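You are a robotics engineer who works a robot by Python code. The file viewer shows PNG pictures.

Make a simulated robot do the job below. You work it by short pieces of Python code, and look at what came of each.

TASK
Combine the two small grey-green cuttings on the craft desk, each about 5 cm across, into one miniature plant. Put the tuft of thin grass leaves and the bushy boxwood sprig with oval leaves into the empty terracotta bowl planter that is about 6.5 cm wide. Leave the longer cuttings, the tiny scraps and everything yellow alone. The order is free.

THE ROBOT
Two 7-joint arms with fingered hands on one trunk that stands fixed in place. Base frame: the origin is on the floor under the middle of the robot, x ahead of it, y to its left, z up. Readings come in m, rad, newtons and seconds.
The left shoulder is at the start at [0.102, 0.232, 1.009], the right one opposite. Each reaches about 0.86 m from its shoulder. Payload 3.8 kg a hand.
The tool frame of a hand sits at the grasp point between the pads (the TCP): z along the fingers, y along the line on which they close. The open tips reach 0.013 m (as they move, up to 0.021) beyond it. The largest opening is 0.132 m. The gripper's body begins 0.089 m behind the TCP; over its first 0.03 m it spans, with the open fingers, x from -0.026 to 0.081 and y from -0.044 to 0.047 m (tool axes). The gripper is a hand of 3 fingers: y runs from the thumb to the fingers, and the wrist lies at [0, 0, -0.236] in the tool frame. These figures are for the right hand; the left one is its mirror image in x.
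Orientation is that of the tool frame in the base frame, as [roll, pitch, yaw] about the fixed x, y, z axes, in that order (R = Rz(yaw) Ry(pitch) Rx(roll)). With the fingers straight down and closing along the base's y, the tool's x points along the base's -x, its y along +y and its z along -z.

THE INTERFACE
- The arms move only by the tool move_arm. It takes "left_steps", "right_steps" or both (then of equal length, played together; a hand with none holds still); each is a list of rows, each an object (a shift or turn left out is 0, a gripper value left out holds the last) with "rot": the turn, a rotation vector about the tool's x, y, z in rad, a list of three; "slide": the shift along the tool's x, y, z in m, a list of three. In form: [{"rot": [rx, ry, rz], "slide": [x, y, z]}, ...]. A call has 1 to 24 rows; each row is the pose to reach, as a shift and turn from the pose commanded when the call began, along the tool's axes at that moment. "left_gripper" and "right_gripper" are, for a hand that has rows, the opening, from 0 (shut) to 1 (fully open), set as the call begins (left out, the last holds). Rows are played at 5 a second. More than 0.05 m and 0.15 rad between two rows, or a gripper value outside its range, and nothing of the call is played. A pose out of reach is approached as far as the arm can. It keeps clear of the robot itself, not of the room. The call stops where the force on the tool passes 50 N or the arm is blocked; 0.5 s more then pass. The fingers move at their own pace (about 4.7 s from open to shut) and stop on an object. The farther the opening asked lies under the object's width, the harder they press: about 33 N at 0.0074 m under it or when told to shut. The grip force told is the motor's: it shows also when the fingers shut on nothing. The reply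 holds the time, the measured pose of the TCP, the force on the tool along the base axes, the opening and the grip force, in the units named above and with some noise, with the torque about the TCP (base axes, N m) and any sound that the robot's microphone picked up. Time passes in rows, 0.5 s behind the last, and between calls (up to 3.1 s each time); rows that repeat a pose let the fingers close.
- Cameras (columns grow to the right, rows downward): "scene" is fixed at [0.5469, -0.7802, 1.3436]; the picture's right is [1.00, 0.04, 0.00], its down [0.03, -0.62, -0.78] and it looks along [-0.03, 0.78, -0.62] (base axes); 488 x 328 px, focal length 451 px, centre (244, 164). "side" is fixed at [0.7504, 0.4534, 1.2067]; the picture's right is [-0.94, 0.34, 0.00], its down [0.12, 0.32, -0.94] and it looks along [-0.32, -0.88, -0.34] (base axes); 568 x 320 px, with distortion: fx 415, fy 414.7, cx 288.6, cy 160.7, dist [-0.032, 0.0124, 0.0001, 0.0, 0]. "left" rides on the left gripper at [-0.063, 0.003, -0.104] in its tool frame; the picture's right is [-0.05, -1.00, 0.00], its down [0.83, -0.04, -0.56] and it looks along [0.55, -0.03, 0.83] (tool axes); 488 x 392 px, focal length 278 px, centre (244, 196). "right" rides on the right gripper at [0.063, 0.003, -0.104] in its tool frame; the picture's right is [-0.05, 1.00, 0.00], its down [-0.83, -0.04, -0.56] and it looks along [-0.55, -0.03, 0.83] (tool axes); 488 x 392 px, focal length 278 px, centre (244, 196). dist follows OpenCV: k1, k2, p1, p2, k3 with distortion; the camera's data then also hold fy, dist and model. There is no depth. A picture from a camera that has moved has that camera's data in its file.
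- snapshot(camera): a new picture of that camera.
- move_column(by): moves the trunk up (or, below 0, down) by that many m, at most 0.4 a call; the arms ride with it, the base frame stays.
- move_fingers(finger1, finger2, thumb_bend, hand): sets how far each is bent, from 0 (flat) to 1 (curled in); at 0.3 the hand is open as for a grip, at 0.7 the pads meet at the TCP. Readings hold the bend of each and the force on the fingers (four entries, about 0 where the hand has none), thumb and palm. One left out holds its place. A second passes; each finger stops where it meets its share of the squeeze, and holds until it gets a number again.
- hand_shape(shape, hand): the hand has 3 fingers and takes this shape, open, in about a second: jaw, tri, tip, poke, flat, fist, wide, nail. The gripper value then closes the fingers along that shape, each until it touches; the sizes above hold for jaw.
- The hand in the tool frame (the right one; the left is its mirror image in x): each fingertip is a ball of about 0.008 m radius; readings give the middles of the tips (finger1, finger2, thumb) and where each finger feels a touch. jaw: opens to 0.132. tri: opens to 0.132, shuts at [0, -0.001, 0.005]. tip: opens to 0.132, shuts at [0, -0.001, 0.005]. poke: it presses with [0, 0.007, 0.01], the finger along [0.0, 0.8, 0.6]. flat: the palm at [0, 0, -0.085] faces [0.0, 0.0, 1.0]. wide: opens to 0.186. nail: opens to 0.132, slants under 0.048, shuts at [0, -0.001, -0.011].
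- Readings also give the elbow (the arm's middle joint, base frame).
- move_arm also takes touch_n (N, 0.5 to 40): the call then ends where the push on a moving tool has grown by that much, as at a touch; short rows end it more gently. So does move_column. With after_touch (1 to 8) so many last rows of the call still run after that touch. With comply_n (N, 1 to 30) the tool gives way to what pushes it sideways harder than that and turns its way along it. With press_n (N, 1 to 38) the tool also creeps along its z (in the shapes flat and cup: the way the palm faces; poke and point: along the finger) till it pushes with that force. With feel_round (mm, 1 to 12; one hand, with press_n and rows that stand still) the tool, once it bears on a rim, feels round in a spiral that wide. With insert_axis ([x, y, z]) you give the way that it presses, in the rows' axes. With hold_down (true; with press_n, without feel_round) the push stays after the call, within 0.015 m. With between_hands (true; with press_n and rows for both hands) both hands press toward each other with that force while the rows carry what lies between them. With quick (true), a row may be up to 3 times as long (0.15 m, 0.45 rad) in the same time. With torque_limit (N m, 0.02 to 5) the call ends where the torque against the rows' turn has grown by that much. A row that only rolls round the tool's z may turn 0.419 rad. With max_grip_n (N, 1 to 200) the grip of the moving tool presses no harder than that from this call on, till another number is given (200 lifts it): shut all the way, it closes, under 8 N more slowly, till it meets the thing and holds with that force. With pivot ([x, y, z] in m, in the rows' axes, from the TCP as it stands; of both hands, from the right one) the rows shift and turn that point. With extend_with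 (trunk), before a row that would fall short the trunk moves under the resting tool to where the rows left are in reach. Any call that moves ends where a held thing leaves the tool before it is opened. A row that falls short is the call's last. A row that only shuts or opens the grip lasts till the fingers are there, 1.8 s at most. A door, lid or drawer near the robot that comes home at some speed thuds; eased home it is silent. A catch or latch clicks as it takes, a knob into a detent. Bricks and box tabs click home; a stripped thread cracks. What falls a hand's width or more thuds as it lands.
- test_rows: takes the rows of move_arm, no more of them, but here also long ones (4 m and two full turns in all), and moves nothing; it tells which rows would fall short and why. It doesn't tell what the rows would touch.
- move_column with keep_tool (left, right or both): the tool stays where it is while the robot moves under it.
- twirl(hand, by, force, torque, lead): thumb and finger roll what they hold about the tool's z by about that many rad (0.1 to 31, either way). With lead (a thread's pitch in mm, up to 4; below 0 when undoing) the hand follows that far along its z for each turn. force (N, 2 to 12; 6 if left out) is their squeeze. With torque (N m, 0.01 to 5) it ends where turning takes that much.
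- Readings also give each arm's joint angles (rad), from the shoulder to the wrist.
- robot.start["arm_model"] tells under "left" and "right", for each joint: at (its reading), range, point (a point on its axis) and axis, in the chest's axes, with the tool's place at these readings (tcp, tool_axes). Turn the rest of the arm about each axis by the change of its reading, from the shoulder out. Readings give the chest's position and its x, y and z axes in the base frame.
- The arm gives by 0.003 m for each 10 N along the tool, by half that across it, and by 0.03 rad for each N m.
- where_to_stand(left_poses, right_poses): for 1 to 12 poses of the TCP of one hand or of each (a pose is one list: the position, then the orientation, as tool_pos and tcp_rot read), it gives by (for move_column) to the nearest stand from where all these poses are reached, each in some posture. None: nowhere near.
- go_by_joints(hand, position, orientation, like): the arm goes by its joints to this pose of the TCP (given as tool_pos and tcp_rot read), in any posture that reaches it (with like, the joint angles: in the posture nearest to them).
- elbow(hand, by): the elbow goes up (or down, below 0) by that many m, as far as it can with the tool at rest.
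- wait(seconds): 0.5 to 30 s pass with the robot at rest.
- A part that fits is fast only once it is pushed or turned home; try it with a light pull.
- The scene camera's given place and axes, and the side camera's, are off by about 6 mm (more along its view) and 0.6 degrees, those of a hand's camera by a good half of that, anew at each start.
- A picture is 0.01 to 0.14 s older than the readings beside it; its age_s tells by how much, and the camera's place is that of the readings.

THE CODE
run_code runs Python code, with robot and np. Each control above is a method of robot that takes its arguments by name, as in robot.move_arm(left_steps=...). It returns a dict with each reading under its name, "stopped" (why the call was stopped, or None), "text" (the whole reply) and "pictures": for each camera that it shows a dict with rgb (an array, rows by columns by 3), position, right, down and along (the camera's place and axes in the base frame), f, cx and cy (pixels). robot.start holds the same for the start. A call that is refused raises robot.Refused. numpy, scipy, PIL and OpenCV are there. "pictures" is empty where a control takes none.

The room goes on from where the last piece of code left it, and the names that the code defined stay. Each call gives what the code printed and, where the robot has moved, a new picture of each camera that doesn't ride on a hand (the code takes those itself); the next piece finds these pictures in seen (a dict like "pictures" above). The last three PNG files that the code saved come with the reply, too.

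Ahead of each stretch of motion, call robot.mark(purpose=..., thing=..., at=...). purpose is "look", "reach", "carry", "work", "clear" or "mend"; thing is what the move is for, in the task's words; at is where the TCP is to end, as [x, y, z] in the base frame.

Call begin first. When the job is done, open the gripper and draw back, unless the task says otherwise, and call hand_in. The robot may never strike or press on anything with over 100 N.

Request:
begin()

```text
The code runs in /workdir/runs/start0.
time_s: 0.0
left_tool_pos: [0.4384, 0.0208, 1.0631]
left_tcp_rot: [-3.14, 0.001, -3.14]
left_force: [-0.5, 0.2, 0.4]
left_torque: [-0.01, -0.02, 0.01]
left_width: 0.1318
left_finger_force: 0.0
left_shape: jaw
left_bend: [0.3, 0.3, 0.3]
left_finger forces: [0.0, 0.1, 0.0, 0.0, 0.1, 0.0]
left_fingertips: [[-0.0118, 0.0743, 0.0045], [0.0117, 0.0736, 0.0046], [-0.0001, -0.075, 0.0045]]
left_joint angles: [2.552, 0.787, -1.059, 1.503, -1.1, 2.011, -0.112]
left_elbow: [0.3831, 0.2803, 1.1627]
right_tool_pos: [0.3854, -0.3796, 1.0447]
right_tcp_rot: [3.14, 0.0, -3.141]
right_force: [-1.0, 0.0, 0.6]
right_torque: [0.01, -0.02, -0.02]
right_width: 0.1319
right_finger_force: 0.0
right_shape: jaw
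right_bend: [0.3, 0.3, 0.3]
right_finger forces: [0.0, 0.0, 0.0, 0.0, 0.0, 0.0]
right_fingertips: [[0.012, 0.0738, 0.0045], [-0.0122, 0.0733, 0.005], [-0.0001, -0.0744, 0.0037]]
right_joint angles: [0.881, 2.37, 0.052, 1.752, -0.766, 1.758, 1.979]
right_elbow: [0.111, -0.4741, 1.2055]
trunk travel left (down, up): [-0.294, 0.188]
chest position: [0.056, 0.0015, 0.9952]
chest axes: [[0.8398, -0.0002, -0.5429], [0.0002, 1.0, 0.0], [0.5429, -0.0001, 0.8398]]
at 0 s; pictures: scene, side
```

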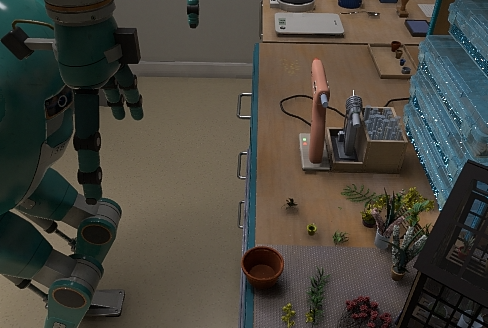

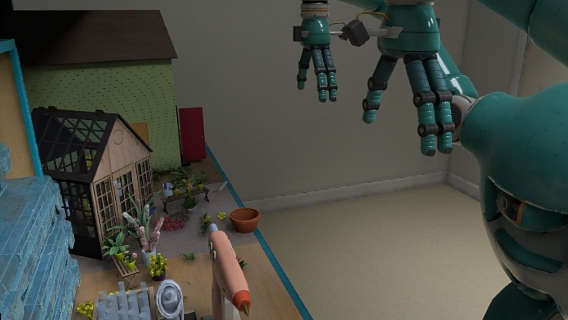

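```python
from PIL import Image
import cv2, os
print(robot.start.keys())
P=robot.start['pictures']
for k,v in P.items():
    print(k,{a:b for a,b in v.items() if a!='rgb'})
def crop(p,box,s,name):
    im=Image.fromarray(np.asarray(p['rgb']).astype(np.uint8)).crop(box)
    im=im.resize((im.width*s,im.height*s),Image.BICUBIC); im.save(name)
crop(P['scene'],(230,160,460,328),5,'a.png')
crop(P['side'],(90,150,290,300),6,'b.png')
r=robot.snapshot(camera='right')
print(r.keys())
pr=r['pictures']['right']
crop(pr,(0,0,488,392),2,'c.png')
print({a:b for a,b in pr.items() if a!='rgb'})
print(robot.start['arm_model'])
```

```text
dict_keys(['stopped', 'text', 'time_s', 'left_tool_pos', 'left_tcp_rot', 'left_force', 'left_torque', 'left_width', 'left_finger_force', 'left_shape', 'left_bend', 'left_finger forces', 'left_fingertips', 'left_joint angles', 'left_elbow', 'right_tool_pos', 'right_tcp_rot', 'right_force', 'right_torque', 'right_width', 'right_finger_force', 'right_shape', 'right_bend', 'right_finger forces', 'right_fingertips', 'right_joint angles', 'right_elbow', 'trunk travel left (down, up)', 'chest position', 'chest axes', 'pictures', 'arm_model'])
scene {'position': array([ 0.5469, -0.7802,  1.3436]), 'right': array([0.9992, 0.0404, 0.    ]), 'down': array([ 0.0252, -0.6238, -0.7812]), 'along': array([-0.0316,  0.7805, -0.6243]), 'f': 450.6, 'cx': 244.0, 'cy': 164.0, 'age_s': 0.089}
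right {'position': array([ 0.322 , -0.3741,  1.1486]), 'right': array([ 5.110e-02,  9.987e-01, -4.000e-04]), 'down': array([ 0.8313, -0.0423,  0.5542]), 'along': array([ 0.5534, -0.0286, -0.8324]), 'f': 278.2, 'cx': 244.0, 'cy': 196.0, 'age_s': 0.033}
left {'position': array([0.5016, 0.0227, 1.1684]), 'right': array([ 5.210e-02, -9.986e-01,  4.000e-04]), 'down': array([-0.831 , -0.0431,  0.5546]), 'along': array([-0.5539, -0.0293, -0.8321]), 'f': 278.2, 'cx': 244.0, 'cy': 196.0, 'age_s': 0.039}
side {'position': array([0.7504, 0.4534, 1.2067]), 'right': array([-0.9401,  0.3408,  0.    ]), 'down': array([ 0.1161,  0.3202, -0.9402]), 'along': array([-0.3204, -0.8839, -0.3406]), 'f': 415.0, 'cx': 288.6, 'cy': 160.7, 'fy': 414.7, 'dist': array([-0.032 ,  0.0124,  0.0001,  0.    ,  0.    ]), 'model': 'radial', 'age_s': 0.091}
dict_keys(['stopped', 'text', 'taken', 'pictures'])
{'position': array([ 0.322 , -0.3741,  1.1486]), 'right': array([ 5.110e-02,  9.987e-01, -4.000e-04]), 'down': array([ 0.8313, -0.0423,  0.5542]), 'along': array([ 0.5534, -0.0286, -0.8324]), 'f': 278.2, 'cx': 244.0, 'cy': 196.0, 'age_s': 0.033}
{'left': {'at': [2.55167, 0.78767, -1.05959, 1.50325, -1.09938, 2.00992, -0.11153], 'range': [[-1.15192, 2.96706], [-0.40143, 2.56563], [-2.56563, 2.56563], [0.03491, 2.51327], [-2.86234, 2.86234], [-2.00713, 2.00713], [-3.00197, 3.00197]], 'point': [[0.02, 0.1739, 0.0], [0.0314, 0.2319, 0.0357], [0.0789, 0.2542, 0.1169], [0.1845, 0.2791, 0.317], [0.1855, 0.2022, 0.3803], [0.156, 0.0202, 0.4638], [0.1859, 0.0202, 0.4176]], 'axis': [[0.0, -0.9553, -0.2955], [-0.831, -0.1644, 0.5315], [-0.4915, -0.2308, -0.8398], [0.8523, -0.3258, -0.4092], [0.1456, 0.8992, -0.4126], [0.8347, 0.1122, 0.5391], [-0.5426, 0.0005, 0.84]], 'slides': [False, False, False, False, False,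 False, False], 'tcp': [0.2843, 0.0201, 0.2653], 'tool_axes': [[-0.84, -0.0009, -0.5426], [-0.0005, 1.0, -0.0009], [0.5426, -0.0005, -0.84]]}, 'right': {'at': [0.88209, 2.36981, 0.05166, 1.75144, -0.7669, 1.75772, 1.97955], 'range': [[-1.15192, 2.96706], [-0.40143, 2.56563], [-2.56563, 2.56563], [0.03491, 2.51327], [-2.86234, 2.86234], [-2.00713, 2.00713], [-3.00197, 3.00197]], 'point': [[0.02, -0.1739, 0.0], [0.0358, -0.2407, 0.0071], [0.0, -0.3132, 0.0603], [-0.0656, -0.4745, 0.2068], [-0.0107, -0.4577, 0.2883], [0.1221, -0.3787, 0.419], [0.152, -0.3787, 0.3728]], 'axis': [[0.0, -0.9553, 0.2955], [-0.6355, -0.2282, -0.7376], [-0.3695, -0.749, 0.55], [-0.7099, 0.6095, 0.353], [0.6563, 0.3903, 0.6457], [-0.3337, 0.9177, -0.2156], [0.543, 0.0002, -0.8397]], 'slides': [False, False, False, False, False, False, False], 'tcp': [0.2504, -0.3787, 0.2205], 'tool_axes': [[-0.8397, 0.0002, -0.543], [0.0001, 1.0, 0.0002], [0.543, 0.0002, -0.8397]]}}
at 0 s; pictures: a.png, b.png, c.png
```

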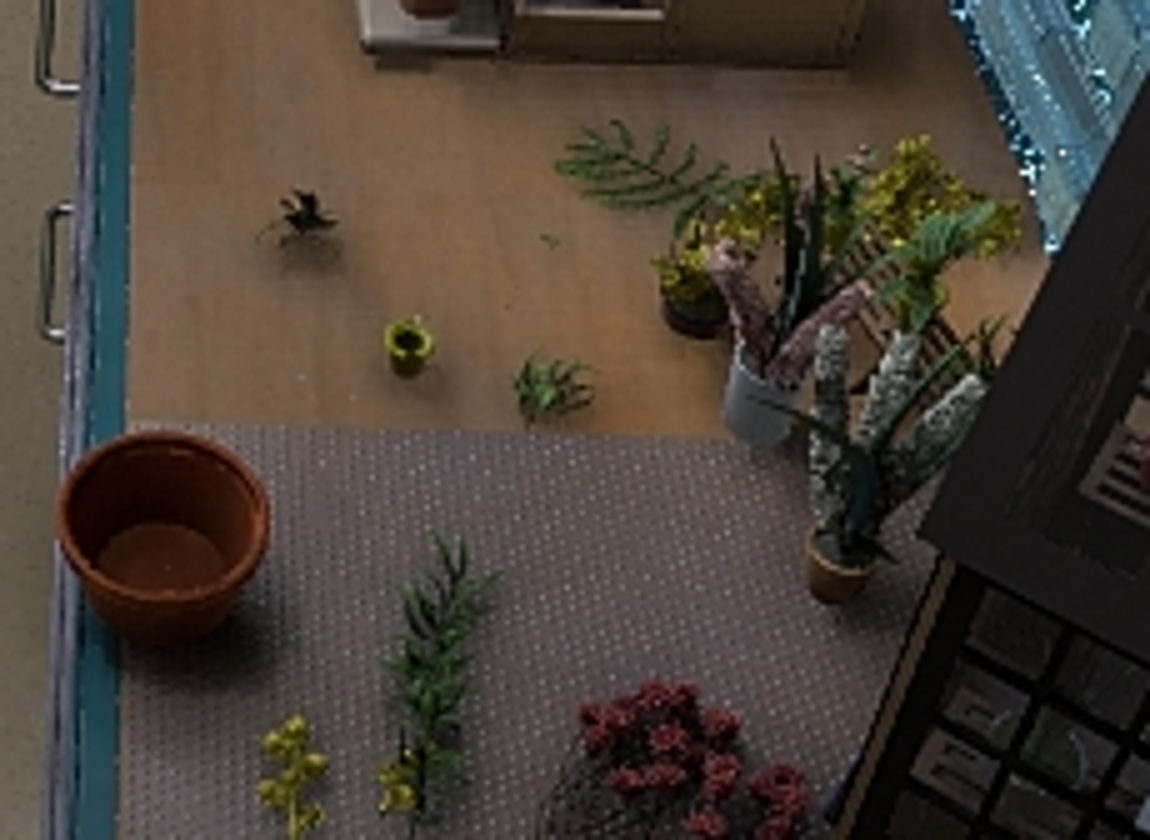

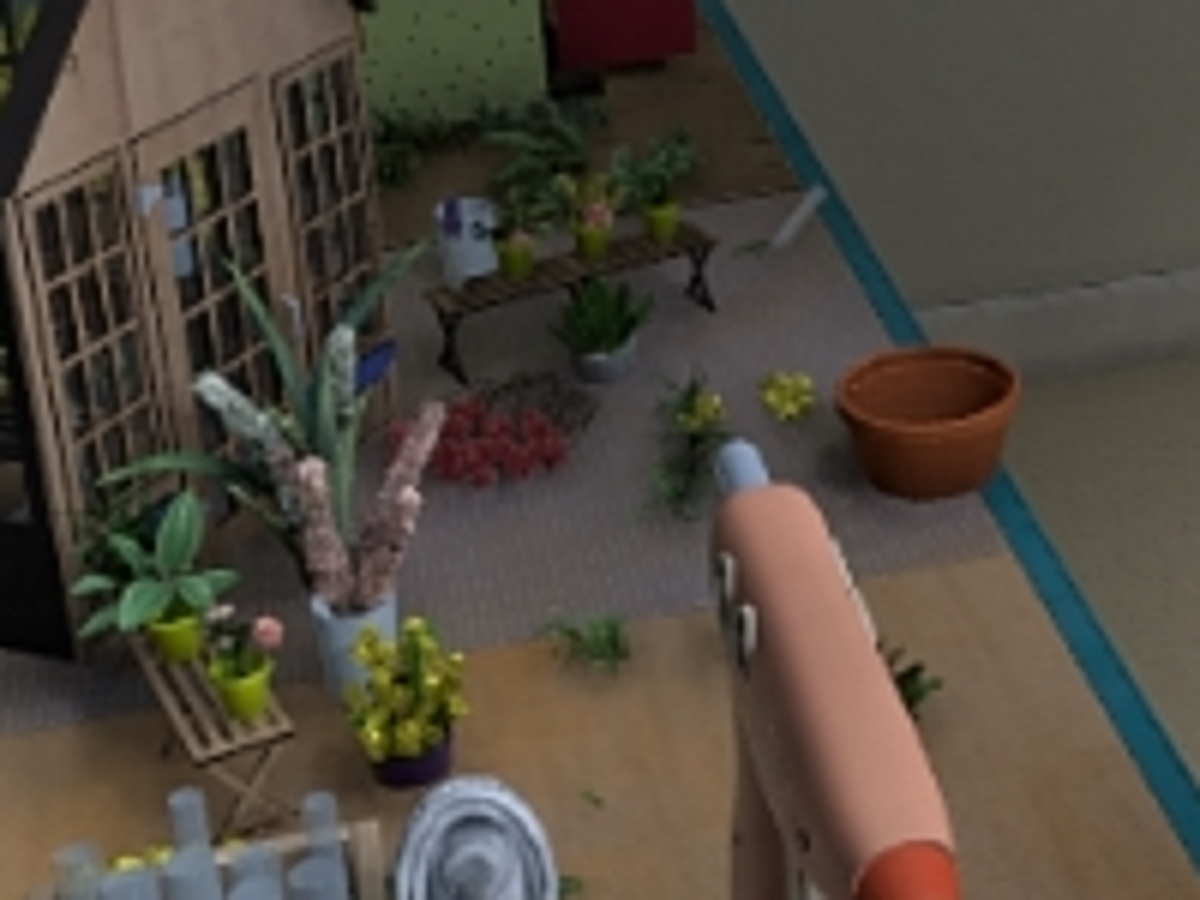

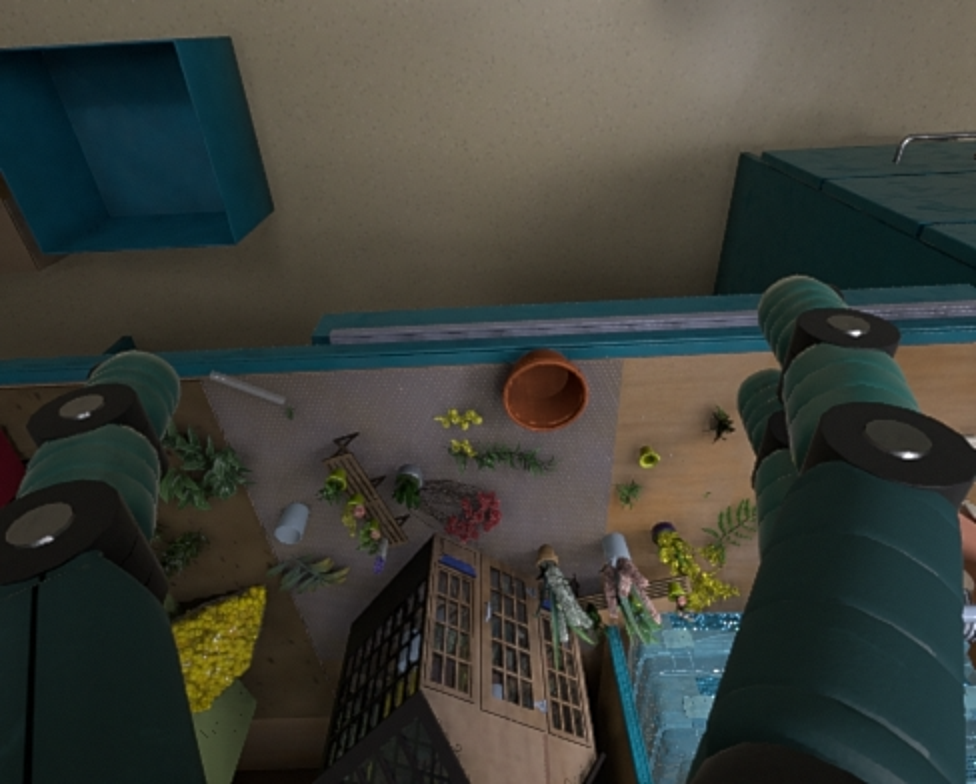

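```python
def ray(p,u,v):
    x=(u-p['cx'])/p['f']; y=(v-p['cy'])/p.get('fy',p['f'])
    if 'dist' in p:
        K=np.array([[p['f'],0,p['cx']],[0,p['fy'],p['cy']],[0,0,1]])
        x,y=cv2.undistortPoints(np.array([[[u,v]]],float),K,np.array(p['dist']))[0,0]
    d=x*np.array(p['right'])+y*np.array(p['down'])+np.array(p['along'])
    return np.array(p['position']),d/np.linalg.norm(d)
def tri(*obs):
    A=np.zeros((3,3));b=np.zeros(3);rs=[]
    for p,u,v in obs:
        o,d=ray(p,u,v);M=np.eye(3)-np.outer(d,d);A+=M;b+=M@o;rs.append((o,M))
    X=np.linalg.solve(A,b)
    return X,[round(float(np.linalg.norm(M@(X-o))),4) for o,M in rs]
def onz(p,u,v,z):
    o,d=ray(p,u,v);return o+d*(z-o[2])/d[2]
def proj(p,X):
    d=np.array(X)-p['position'];z=d@p['along']
    x=d@p['right']/z;y=d@p['down']/z
    if 'dist' in p:
        r2=x*x+y*y;k=1+p['dist'][0]*r2+p['dist'][1]*r2*r2;x*=k;y*=k
    return np.array([p['cx']+p['f']*x,p['cy']+p.get('fy',p['f'])*y])
np.set_printoptions(precision=4,suppress=True)
def avg(cam,n=8):
    ps=[robot.snapshot(camera=cam)['pictures'][cam] for i in range(n)]
    p=dict(ps[-1]);p['rgb']=np.mean([np.asarray(q['rgb'],float) for q in ps],0);return p
def crop(p,box,s,name,g=0.75):
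    a=np.clip(255*(np.asarray(p['rgb'],float)/255)**g,0,255)
    im=Image.fromarray(a.astype(np.uint8)).crop(box)
    im=im.resize((im.width*s,im.height*s),Image.BICUBIC); im.save(name)
R0=avg('right');S0=avg('side');C0=avg('scene')
print('bowl rim',tri((C0,230+163/5,160+518/5),(S0,90+928/6,150+387/6),(R0,545/2,396/2)))
print('tiny tuft',tri((C0,230+550/5,160+388/5),(S0,90+595/6,150+643/6),(R0,628/2,493/2)))
print('yellow pot',tri((C0,230+408/5,160+340/5),(R0,648/2,459/2)))
print('scrap',tri((C0,230+549/5,160+240/5),(S0,90+593/6,150+798/6),(R0,707/2,495/2)))
crop(R0,(60,170,220,330),7,'a.png')
crop(S0,(130,140,240,220),10,'b.png')
crop(R0,(210,160,390,320),6,'c.png')
```

```text
bowl rim (array([ 0.5621, -0.3391,  0.7927]), [0.0058, 0.0042, 0.0041])
tiny tuft (array([ 0.6944, -0.2564,  0.7647]), [0.0066, 0.0043, 0.006])
yellow pot (array([ 0.6384, -0.2536,  0.7874]), [0.0012, 0.0012])
scrap (array([ 0.7048, -0.1798,  0.7607]), [0.0071, 0.0042, 0.006])
at 0 s; pictures: a.png, b.png, c.png
```

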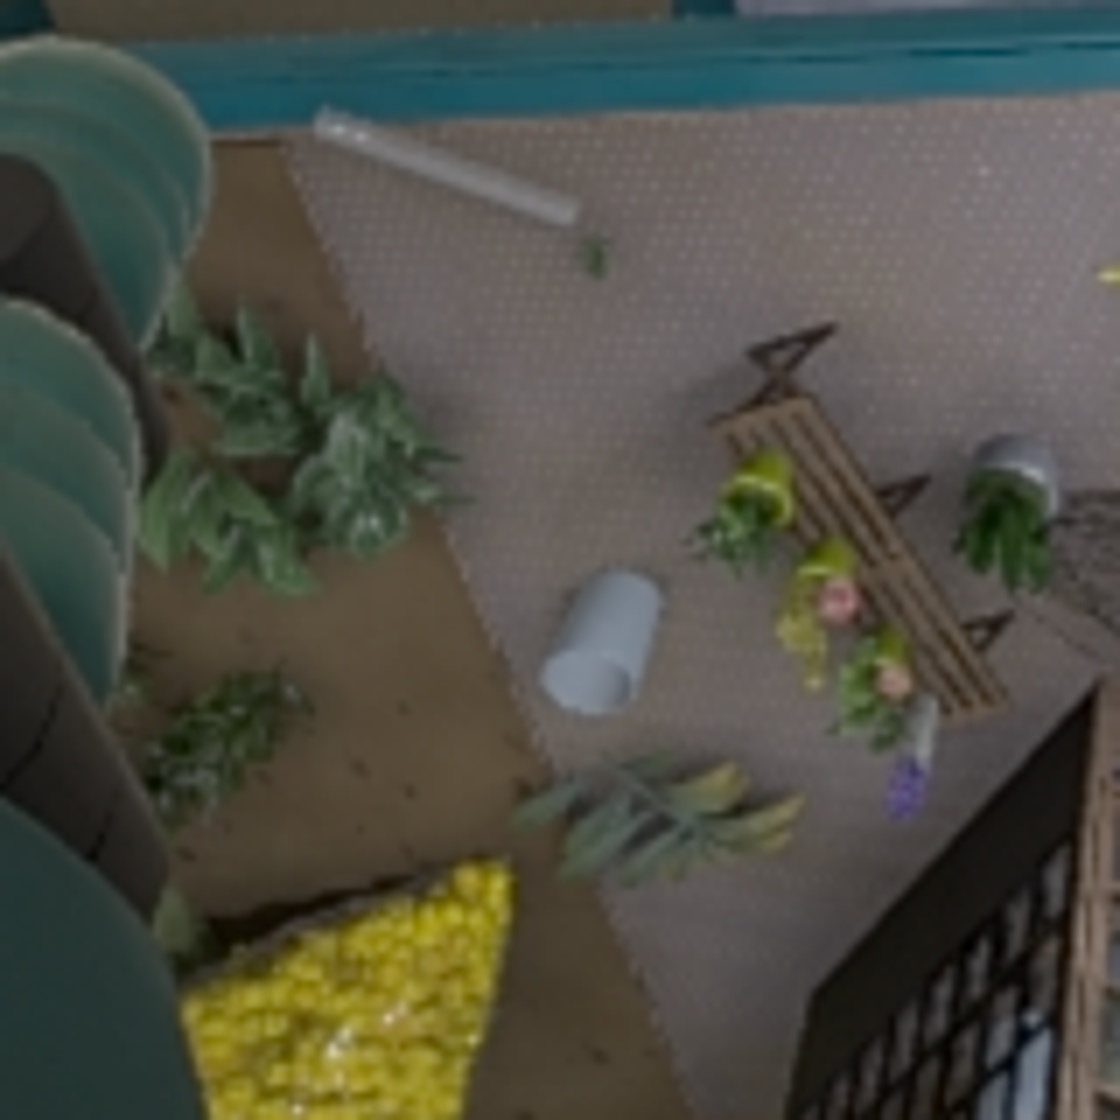

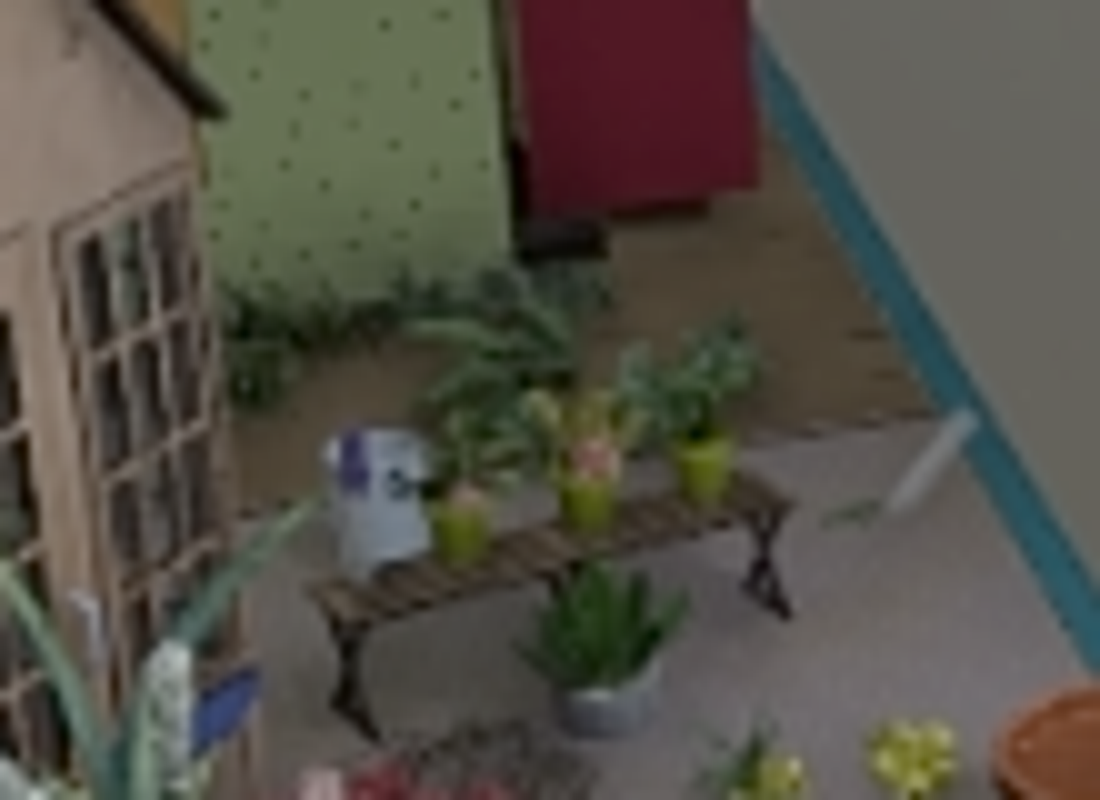

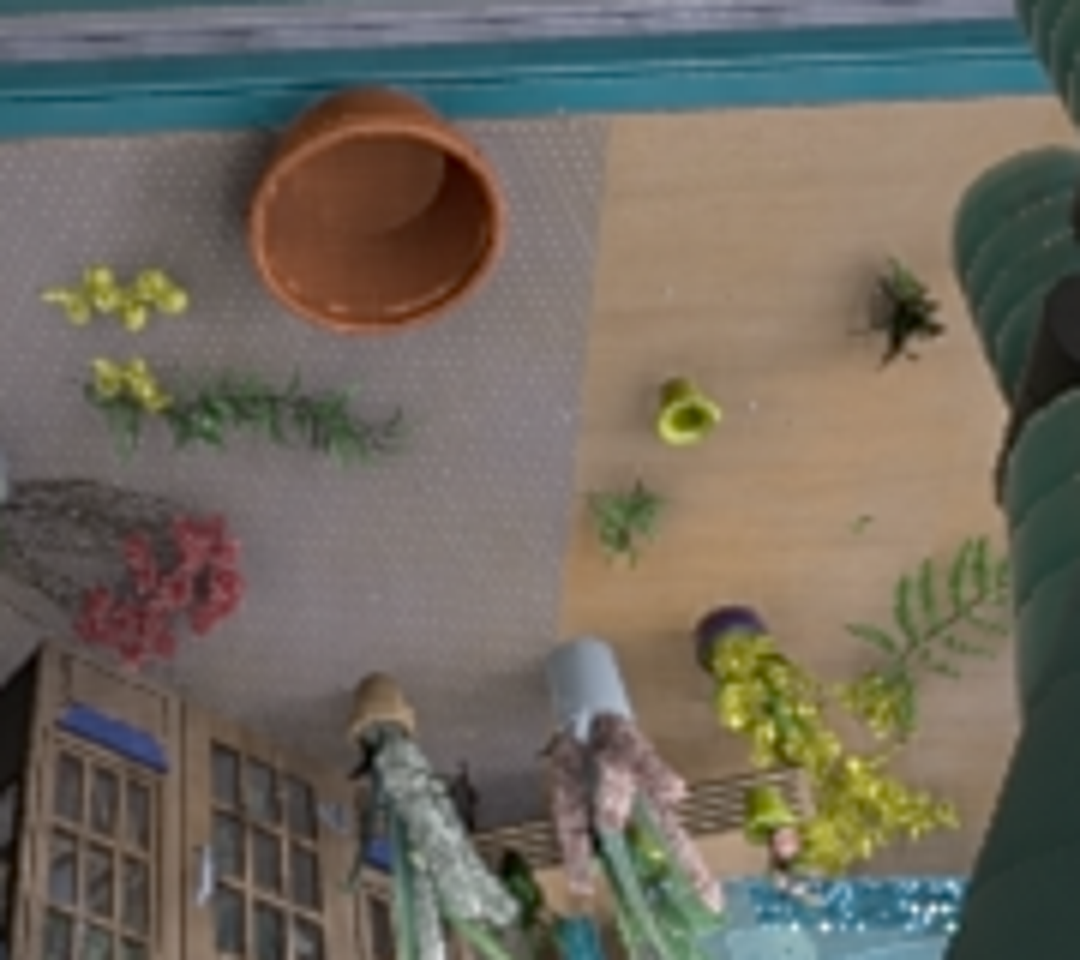

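```python
zt=0.76
for n,(u,v) in dict(clump=(370,470),clumpL=(290,490),clumpR=(470,490),clumpT=(380,375),clumpB=(370,555),fern1=(230,380),fern2=(220,520),dark=(220,740),cup=(620,600),olive1=(515,815),olive2=(800,810),stick1=(320,120),stick2=(575,212),scrap=(595,255)).items():
    X=onz(R0,60+u/7,170+v/7,zt+0.008);print(n,X,(proj(S0,X)-[130,140])*10)
for n,(u,v) in dict(grey=(560,290),greyL=(480,280),greyR=(615,290),dark=(300,320),housecorner=(515,270),clump=(690,370)).items():
    X=onz(S0,130+u/10,140+v/10,zt+0.008);print(n,X,proj(R0,X))
for n,(u,v) in dict(t1=(590,520),t2=(665,510),d1=(850,330),d2=(945,325),d3=(890,258),d4=(885,365)).items():
    print(n,onz(R0,210+u/6,160+v/6,zt+0.008))
crop(S0,(0,0,330,320),3,'a.png')
crop(C0,(230,0,488,200),4,'b.png')
crop(R0,(0,150,150,392),5,'c.png',0.6)
```

```text
clump [ 0.6529 -0.6306  0.768 ] [575.7719 403.4221]
clumpL [ 0.6587 -0.6538  0.768 ] [544.2582 376.1473]
clumpR [ 0.6611 -0.6066  0.768 ] [555.9417 439.7257]
clumpT [ 0.6216 -0.6182  0.768 ] [696.868  404.9762]
clumpB [ 0.6829 -0.6401  0.768 ] [460.542  405.1527]
fern1 [ 0.6213 -0.6564  0.768 ] [677.6042 355.8314]
fern2 [ 0.6683 -0.6759  0.768 ] [500.6494 352.6652]
dark [ 0.7536 -0.7067  0.768 ] [182.6613 352.6574]
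cup [ 0.7031 -0.577   0.768 ] [405.4376 503.333 ]
olive1 [ 0.7909 -0.6302  0.768 ] [ 47.8321 471.8909]
olive2 [ 0.7929 -0.5444  0.768 ] [ 43.3796 604.0879]
stick1 [ 0.5466 -0.6086  0.768 ] [973.5306 382.1204]
stick2 [ 0.575  -0.5566  0.768 ] [909.2671 466.1676]
scrap [ 0.5876 -0.5549  0.768 ] [862.8708 474.981 ]
grey [ 0.6464 -0.7206  0.768 ] [ 63.0387 236.3407]
greyL [ 0.6678 -0.7371  0.768 ] [ 59.0699 245.2977]
greyR [ 0.6311 -0.715   0.768 ] [ 62.5555 229.8029]
dark [ 0.7204 -0.7216  0.768 ] [ 77.9815 264.6174]
housecorner [ 0.6571 -0.7421  0.768 ] [ 53.9663 241.1263]
clump [ 0.6196 -0.6445  0.768 ] [ 99.1922 223.2564]
t1 [ 0.6948 -0.2728  0.768 ]
t2 [ 0.6917 -0.2499  0.768 ]
d1 [ 0.6237 -0.2041  0.768 ]
d2 [ 0.6233 -0.1772  0.768 ]
d3 [ 0.5988 -0.1971  0.768 ]
d4 [ 0.6372 -0.1918  0.768 ]
at 0 s; pictures: a.png, b.png, c.png
```

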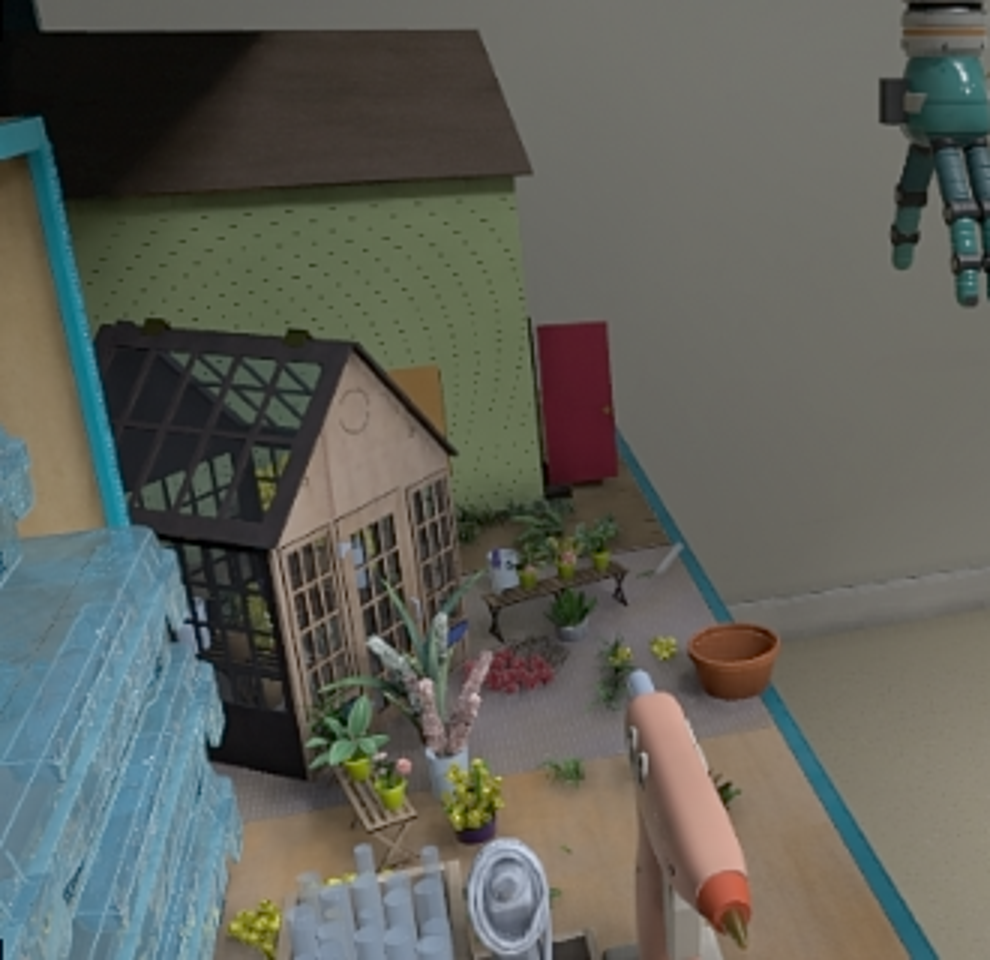

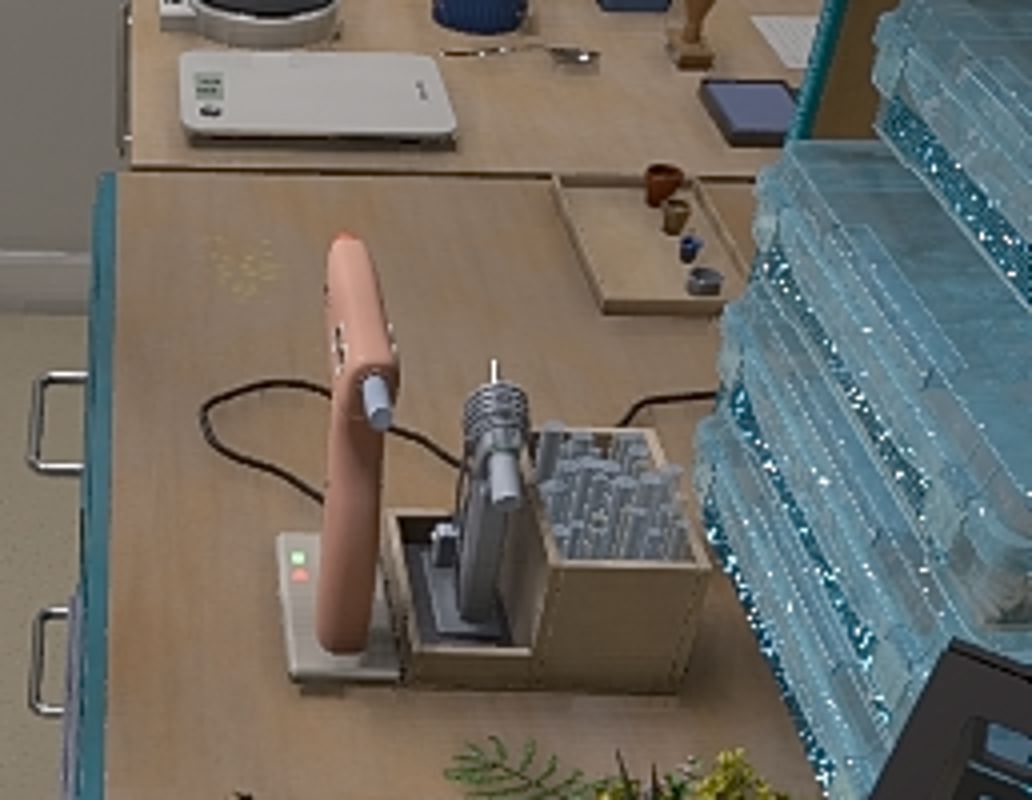

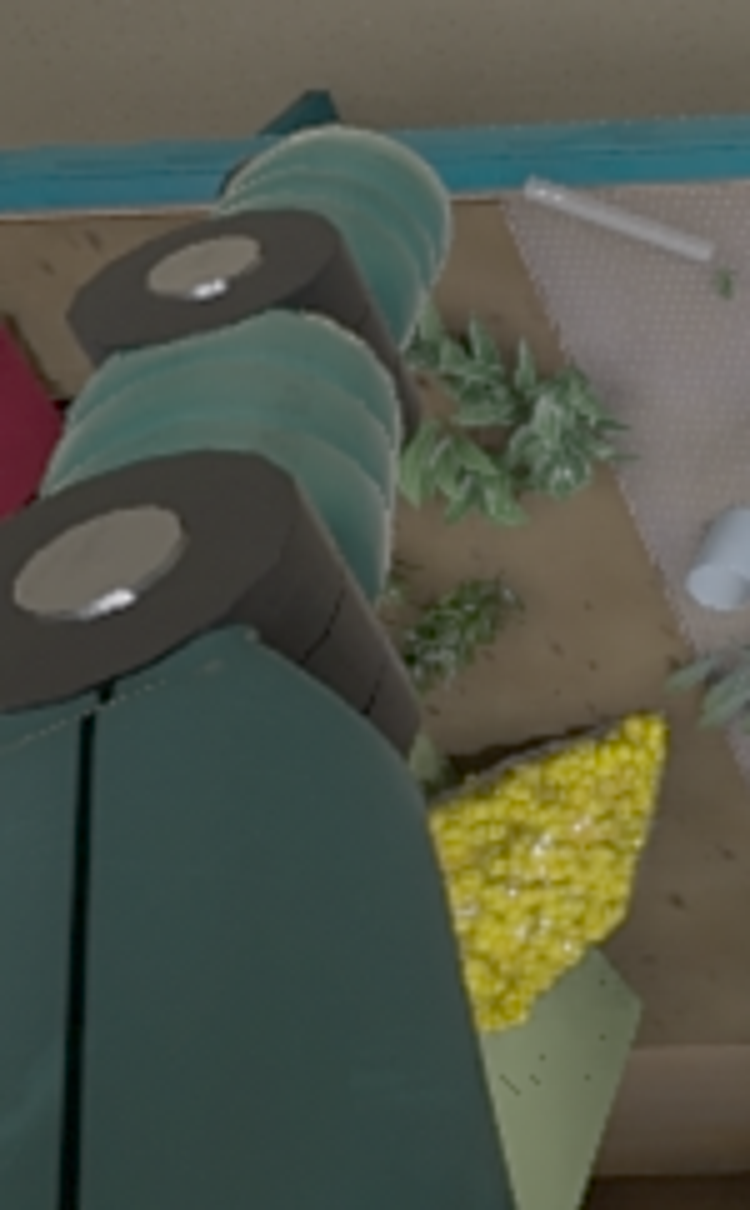

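```python
from scipy.spatial.transform import Rotation as Rot, Slerp
def ony(p,u,v,y):
    o,d=ray(p,u,v);return o+d*(y-o[1])/d[1]
for n,(u,v,y) in dict(eave=(530,173,-0.73),walltop=(514,180,-0.75),wallbot=(543,497,-0.75),ridge=(478,30,-0.87),doortop=(606,322,-0.8),doorbot=(617,476,-0.8),doorh=(538,325,-0.8)).items():
    print(n,ony(S0,u/3,v/3,y))
print('greenhouse apex',tri((S0,355/3,343/3),(R0,527/2,800/2)))
print('greenhouse eave',tri((S0,457/3,455/3),(R0,418/2,692/2)))
print('cup top',tri((S0,130+378/10,140+440/10),(R0,60+590/7,170+680/7)))
print('pink',tri((S0,130+595/10,140+455/10),(R0,60+838/7,170+600/7)))
print('stick',tri((S0,130+970/10,140+415/10),(R0,60+320/7,170+120/7)))
print('scrap',tri((S0,130+850/10,140+515/10),(R0,60+595/7,170+255/7)))
print('benchfoot',tri((S0,130+790/10,140+615/10),(R0,60+835/7,170+325/7)))
def Rtool(yaw,tilt=0,tdir=None):
    # yaw: direction (rad) to which the hand camera looks; tilt: fingers lean toward tdir
    R=Rot.from_euler('z',yaw)*Rot.from_matrix(np.diag([-1.,1,-1]))
    if tdir is None: tdir=yaw
    ax=np.array([np.sin(tdir),-np.cos(tdir),0])
    return Rot.from_rotvec(ax*tilt)*R
for pos in ([0.65,-0.63,0.77],[0.65,-0.72,0.77],[0.58,-0.60,0.9],[0.562,-0.339,0.82]):
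  for yaw in (0,-0.6,-1.2):
    out=[]
    for t in (0,0.2,0.4):
        R=Rtool(yaw,t,-0.7)
        r=robot.where_to_stand(right_poses=[list(pos)+list(R.as_euler('xyz'))])
        out.append(r.get('by',r['text']))
    print(pos,yaw,out)
print(r)
```

```text
eave [ 0.6442 -0.73    1.0879]
walltop [ 0.6573 -0.75    1.0802]
wallbot [ 0.6575 -0.75    0.7695]
ridge [ 0.6691 -0.87    1.2108]
doortop [ 0.5758 -0.8     0.9308]
doorbot [ 0.5758 -0.8     0.7651]
doorh [ 0.643 -0.8    0.933]
greenhouse apex (array([ 0.7856, -0.3741,  1.0023]), [0.022, 0.022])
greenhouse eave (array([ 0.7397, -0.4478,  0.9218]), [0.0027, 0.0027])
cup top (array([ 0.7095, -0.5799,  0.7876]), [0.0024, 0.0024])
pink (array([ 0.6625, -0.5007,  0.8084]), [0.0022, 0.0022])
stick (array([ 0.5493, -0.6123,  0.7588]), [0.0026, 0.0026])
scrap (array([ 0.5927, -0.5585,  0.7572]), [0.0022, 0.0022])
benchfoot (array([ 0.618 , -0.5036,  0.7567]), [0.002, 0.002])
[0.65, -0.63, 0.77] 0 [None, None, -0.1]
[0.65, -0.63, 0.77] -0.6 [None, None, -0.1]
[0.65, -0.63, 0.77] -1.2 [None, None, -0.1]
[0.65, -0.72, 0.77] 0 [None, None, None]
[0.65, -0.72, 0.77] -0.6 [None, None, None]
[0.65, -0.72, 0.77] -1.2 [None, None, None]
[0.58, -0.6, 0.9] 0 [None, 0.0, 0.0]
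[0.58, -0.6, 0.9] -0.6 [None, 0.0, 0.0]
[0.58, -0.6, 0.9] -1.2 [None, 0.0, 0.0]
[0.562, -0.339, 0.82] 0 [0.0, 0.0, 0.0]
[0.562, -0.339, 0.82] -0.6 [0.0, 0.0, 0.0]
[0.562, -0.339, 0.82] -1.2 [0.0, 0.0, 0.0]
{'stopped': None, 'text': 'by: 0.0', 'by': 0.0, 'pictures': {}}
at 0 s; pictures: scene, side
```

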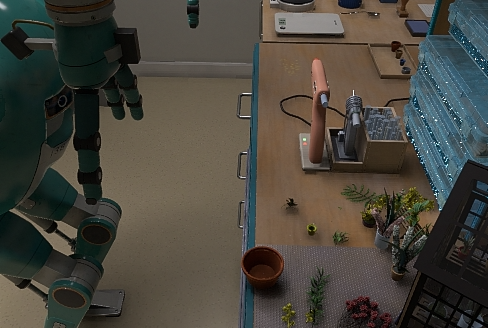

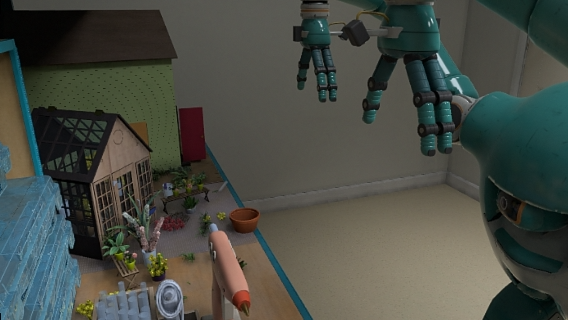

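```python
def tile(items,name,half=14,s=14,g=0.7):
    ims=[]
    for row in items:
        rr=[]
        for p,X in row:
            u,v=np.round(proj(p,X)).astype(int)
            a=np.clip(255*(np.asarray(p['rgb'],float)/255)**g,0,255).astype(np.uint8)
            im=Image.fromarray(a).crop((u-half,v-half,u+half,v+half)).resize((2*half*s,2*half*s),Image.LANCZOS)
            rr.append(np.asarray(im))
        ims.append(np.hstack(rr))
    Image.fromarray(np.vstack(ims)).save(name)
A=np.array([0.6944,-0.2564,0.7647])
B,e=tri((C0,230+305/5,160+215/5),(S0,90+905/6,150+680/6),(R0,210+905/6,160+310/6));print(B,e)
tile([[(C0,A),(S0,A),(R0,A)],[(C0,B),(S0,B),(R0,B)]],'a.png',16,12)
L0=avg('left',2);crop(L0,(0,0,488,392),2,'b.png')
```

```text
[ 0.6108 -0.1871  0.7748] [0.0059, 0.0032, 0.0058]
at 0 s; pictures: a.png, b.png
```

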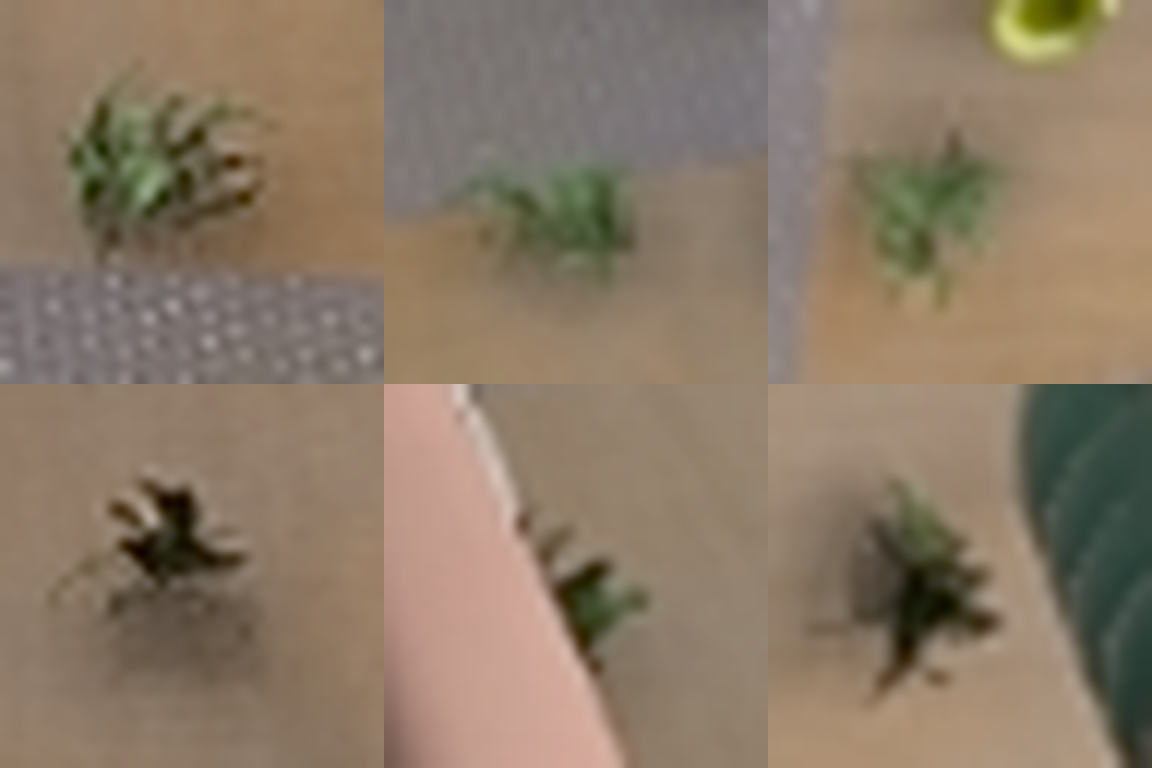

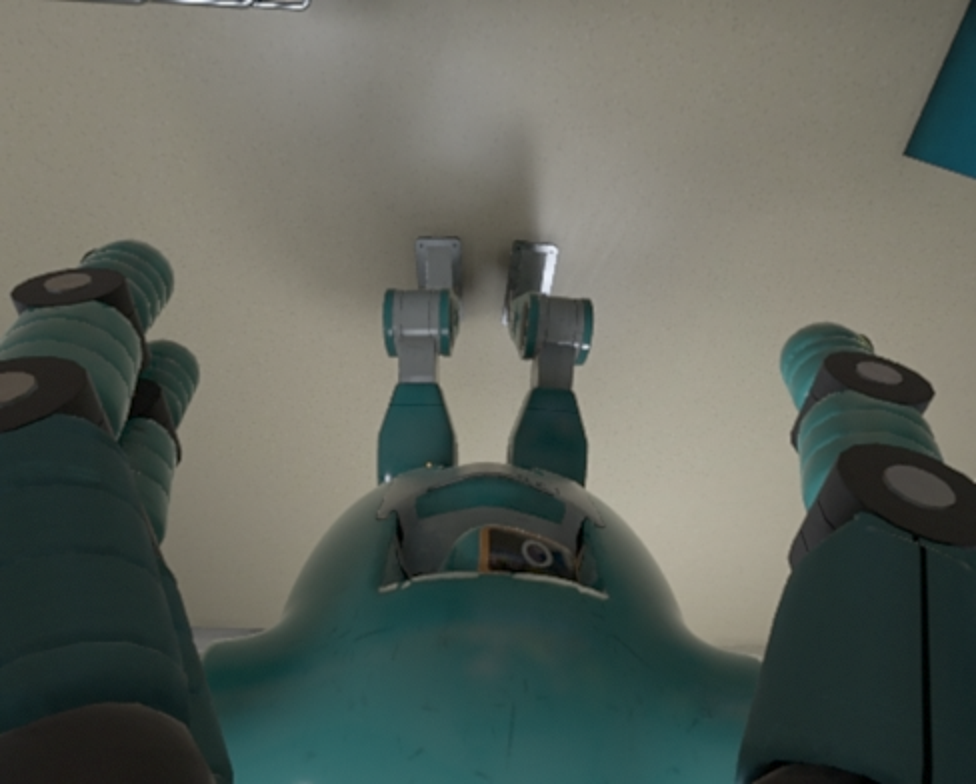

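```python
for pos in ([0.65,-0.63,0.77],[0.645,-0.72,0.77]):
  for yaw in (-0.7,0.87,2.44,-2.27):
    out=[]
    for t in (0.3,0.4,0.5,0.6,0.7,0.8,0.9):
        R=Rtool(yaw,t,-0.7)
        r=robot.where_to_stand(right_poses=[list(pos)+list(R.as_euler('xyz'))])
        out.append(r.get('by',r['text']))
    print(pos,yaw,out)
print(Rtool(0,0.5,-0.7).as_matrix())
```

```text
[0.65, -0.63, 0.77] -0.7 [None, -0.1, -0.1, -0.1, -0.1, -0.1, 0.0]
[0.65, -0.63, 0.77] 0.87 [None, -0.1, -0.1, -0.1, -0.1, -0.1, 0.0]
[0.65, -0.63, 0.77] 2.44 [None, -0.1, -0.1, -0.1, -0.1, -0.1, 0.0]
[0.65, -0.63, 0.77] -2.27 [None, -0.1, -0.1, -0.1, -0.1, -0.1, 0.0]
[0.645, -0.72, 0.77] -0.7 [None, None, None, -0.1, -0.1, -0.1, -0.1]
[0.645, -0.72, 0.77] 0.87 [None, None, None, -0.1, -0.1, -0.1, -0.1]
[0.645, -0.72, 0.77] 2.44 [None, None, None, -0.1, -0.1, -0.1, -0.1]
[0.645, -0.72, 0.77] -2.27 [None, None, None, -0.1, -0.1, -0.1, -0.1]
[[-0.9284  0.0603  0.3667]
 [-0.0603  0.9492 -0.3089]
 [-0.3667 -0.3089 -0.8776]]
at 0 s; pictures: scene, side
```

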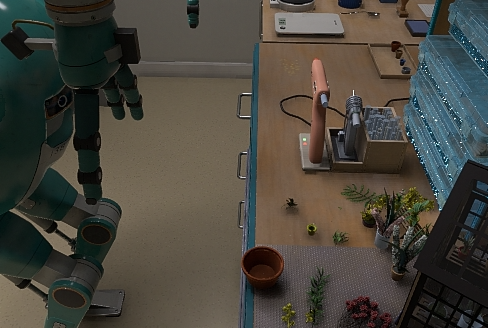

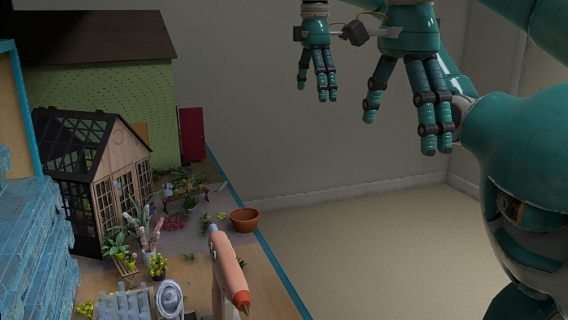

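```python
st=robot.start
cmd_p=np.array(st['right_tool_pos']);cmd_R=Rot.from_euler('xyz',st['right_tcp_rot'])
last=st
def rows_to(poses):
    return [dict(rot=[float(a) for a in (cmd_R.inv()*R).as_rotvec()],slide=[float(a) for a in cmd_R.inv().apply(np.array(p)-cmd_p)]) for p,R in poses]
def line(p1,R1,n=None,ds=0.03,da=0.11,ease=True):
    p1=np.array(p1,float)
    if n is None: n=int(np.ceil(max(np.linalg.norm(p1-cmd_p)/ds,(cmd_R.inv()*R1).magnitude()/da,1)))
    sl=Slerp([0,1],Rot.concatenate([cmd_R,R1]))
    ts=np.arange(1,n+1)/n
    if ease: ts=np.clip(0.5*ts+0.5*(3*ts**2-2*ts**3),0,1)
    return [(cmd_p+(p1-cmd_p)*t,sl(t)) for t in ts]
def show(r):
    print('stopped',r['stopped'])
    print('\n'.join(l for l in r['text'].split('\n') if not l.startswith('left')))
def play(poses,**kw):
    global cmd_p,cmd_R,last
    r=robot.move_arm(right_steps=rows_to(poses),**kw);last=r
    mp=np.array(r['right_tool_pos']);mR=Rot.from_euler('xyz',r['right_tcp_rot'])
    if r['stopped'] or np.linalg.norm(mp-poses[-1][0])>0.004 or 'press_n' in kw: cmd_p,cmd_R=mp,mR
    else: cmd_p,cmd_R=np.array(poses[-1][0]),poses[-1][1]
    show(r);return r
ps=line([0.55,-0.575,0.90],Rtool(-0.6,0.18,-0.7))
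t=robot.test_rows(right_steps=rows_to(ps));print(t)
```

```text
{'stopped': None, 'text': 'every row is in reach\nright fingertips at the last pose, as now bent (base frame): [[0.583, -0.507, 0.892], [0.603, -0.521, 0.897], [0.509, -0.637, 0.898]]', 'every row is in reach': '', 'right fingertips at the last pose, as now bent (base frame)': [[0.583, -0.507, 0.892], [0.603, -0.521, 0.897], [0.509, -0.637, 0.898]], 'pictures': {}}
at 0 s; pictures: scene, side
```

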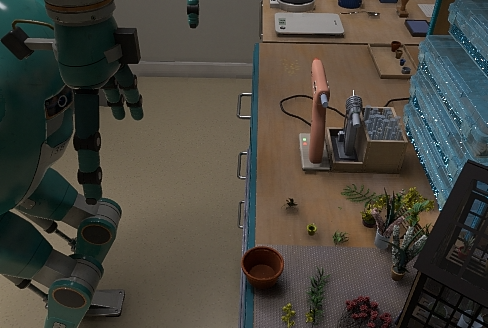

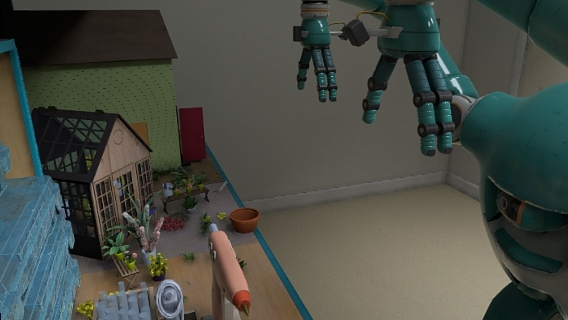

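```python
robot.mark(purpose='reach',thing='small grey-green cuttings',at=[0.55,-0.575,0.90])
r=play(ps)
R1=avg('right')
crop(R1,(0,0,488,392),2,'a.png')
crop(R1,(150,140,330,290),6,'b.png')
```

```text
stopped None
time_s: 2.5
right_tool_pos: [0.5509, -0.5738, 0.9009]
right_tcp_rot: [-3.125, 0.177, 2.539]
right_force: [0.4, 0.6, 0.2]
right_torque: [0.02, -0.01, 0.02]
right_width: 0.1319
right_finger_force: 0.1
right_shape: jaw
right_bend: [0.3, 0.3, 0.3]
right_finger forces: [0.0, 0.0, 0.1, 0.1, 0.1, 0.0]
right_fingertips: [[0.012, 0.0738, 0.0045], [-0.0122, 0.0733, 0.005], [-0.0001, -0.0744, 0.0037]]
right_joint angles: [-0.077, 2.368, 0.206, 1.093, -0.819, 1.255, 1.979]
right_elbow: [0.2324, -0.4662, 1.1598]
right joints allow a turn about the tool's z of: [1.222, -5.061]
trunk travel left (down, up): [-0.294, 0.188]
chest position: [0.0559, 0.0015, 0.9952]
chest axes: [[0.8399, 0.0, -0.5428], [0.0, 1.0, 0.0], [0.5428, 0.0, 0.8399]]
at 2 s; pictures: scene, side, a.png, b.png
```

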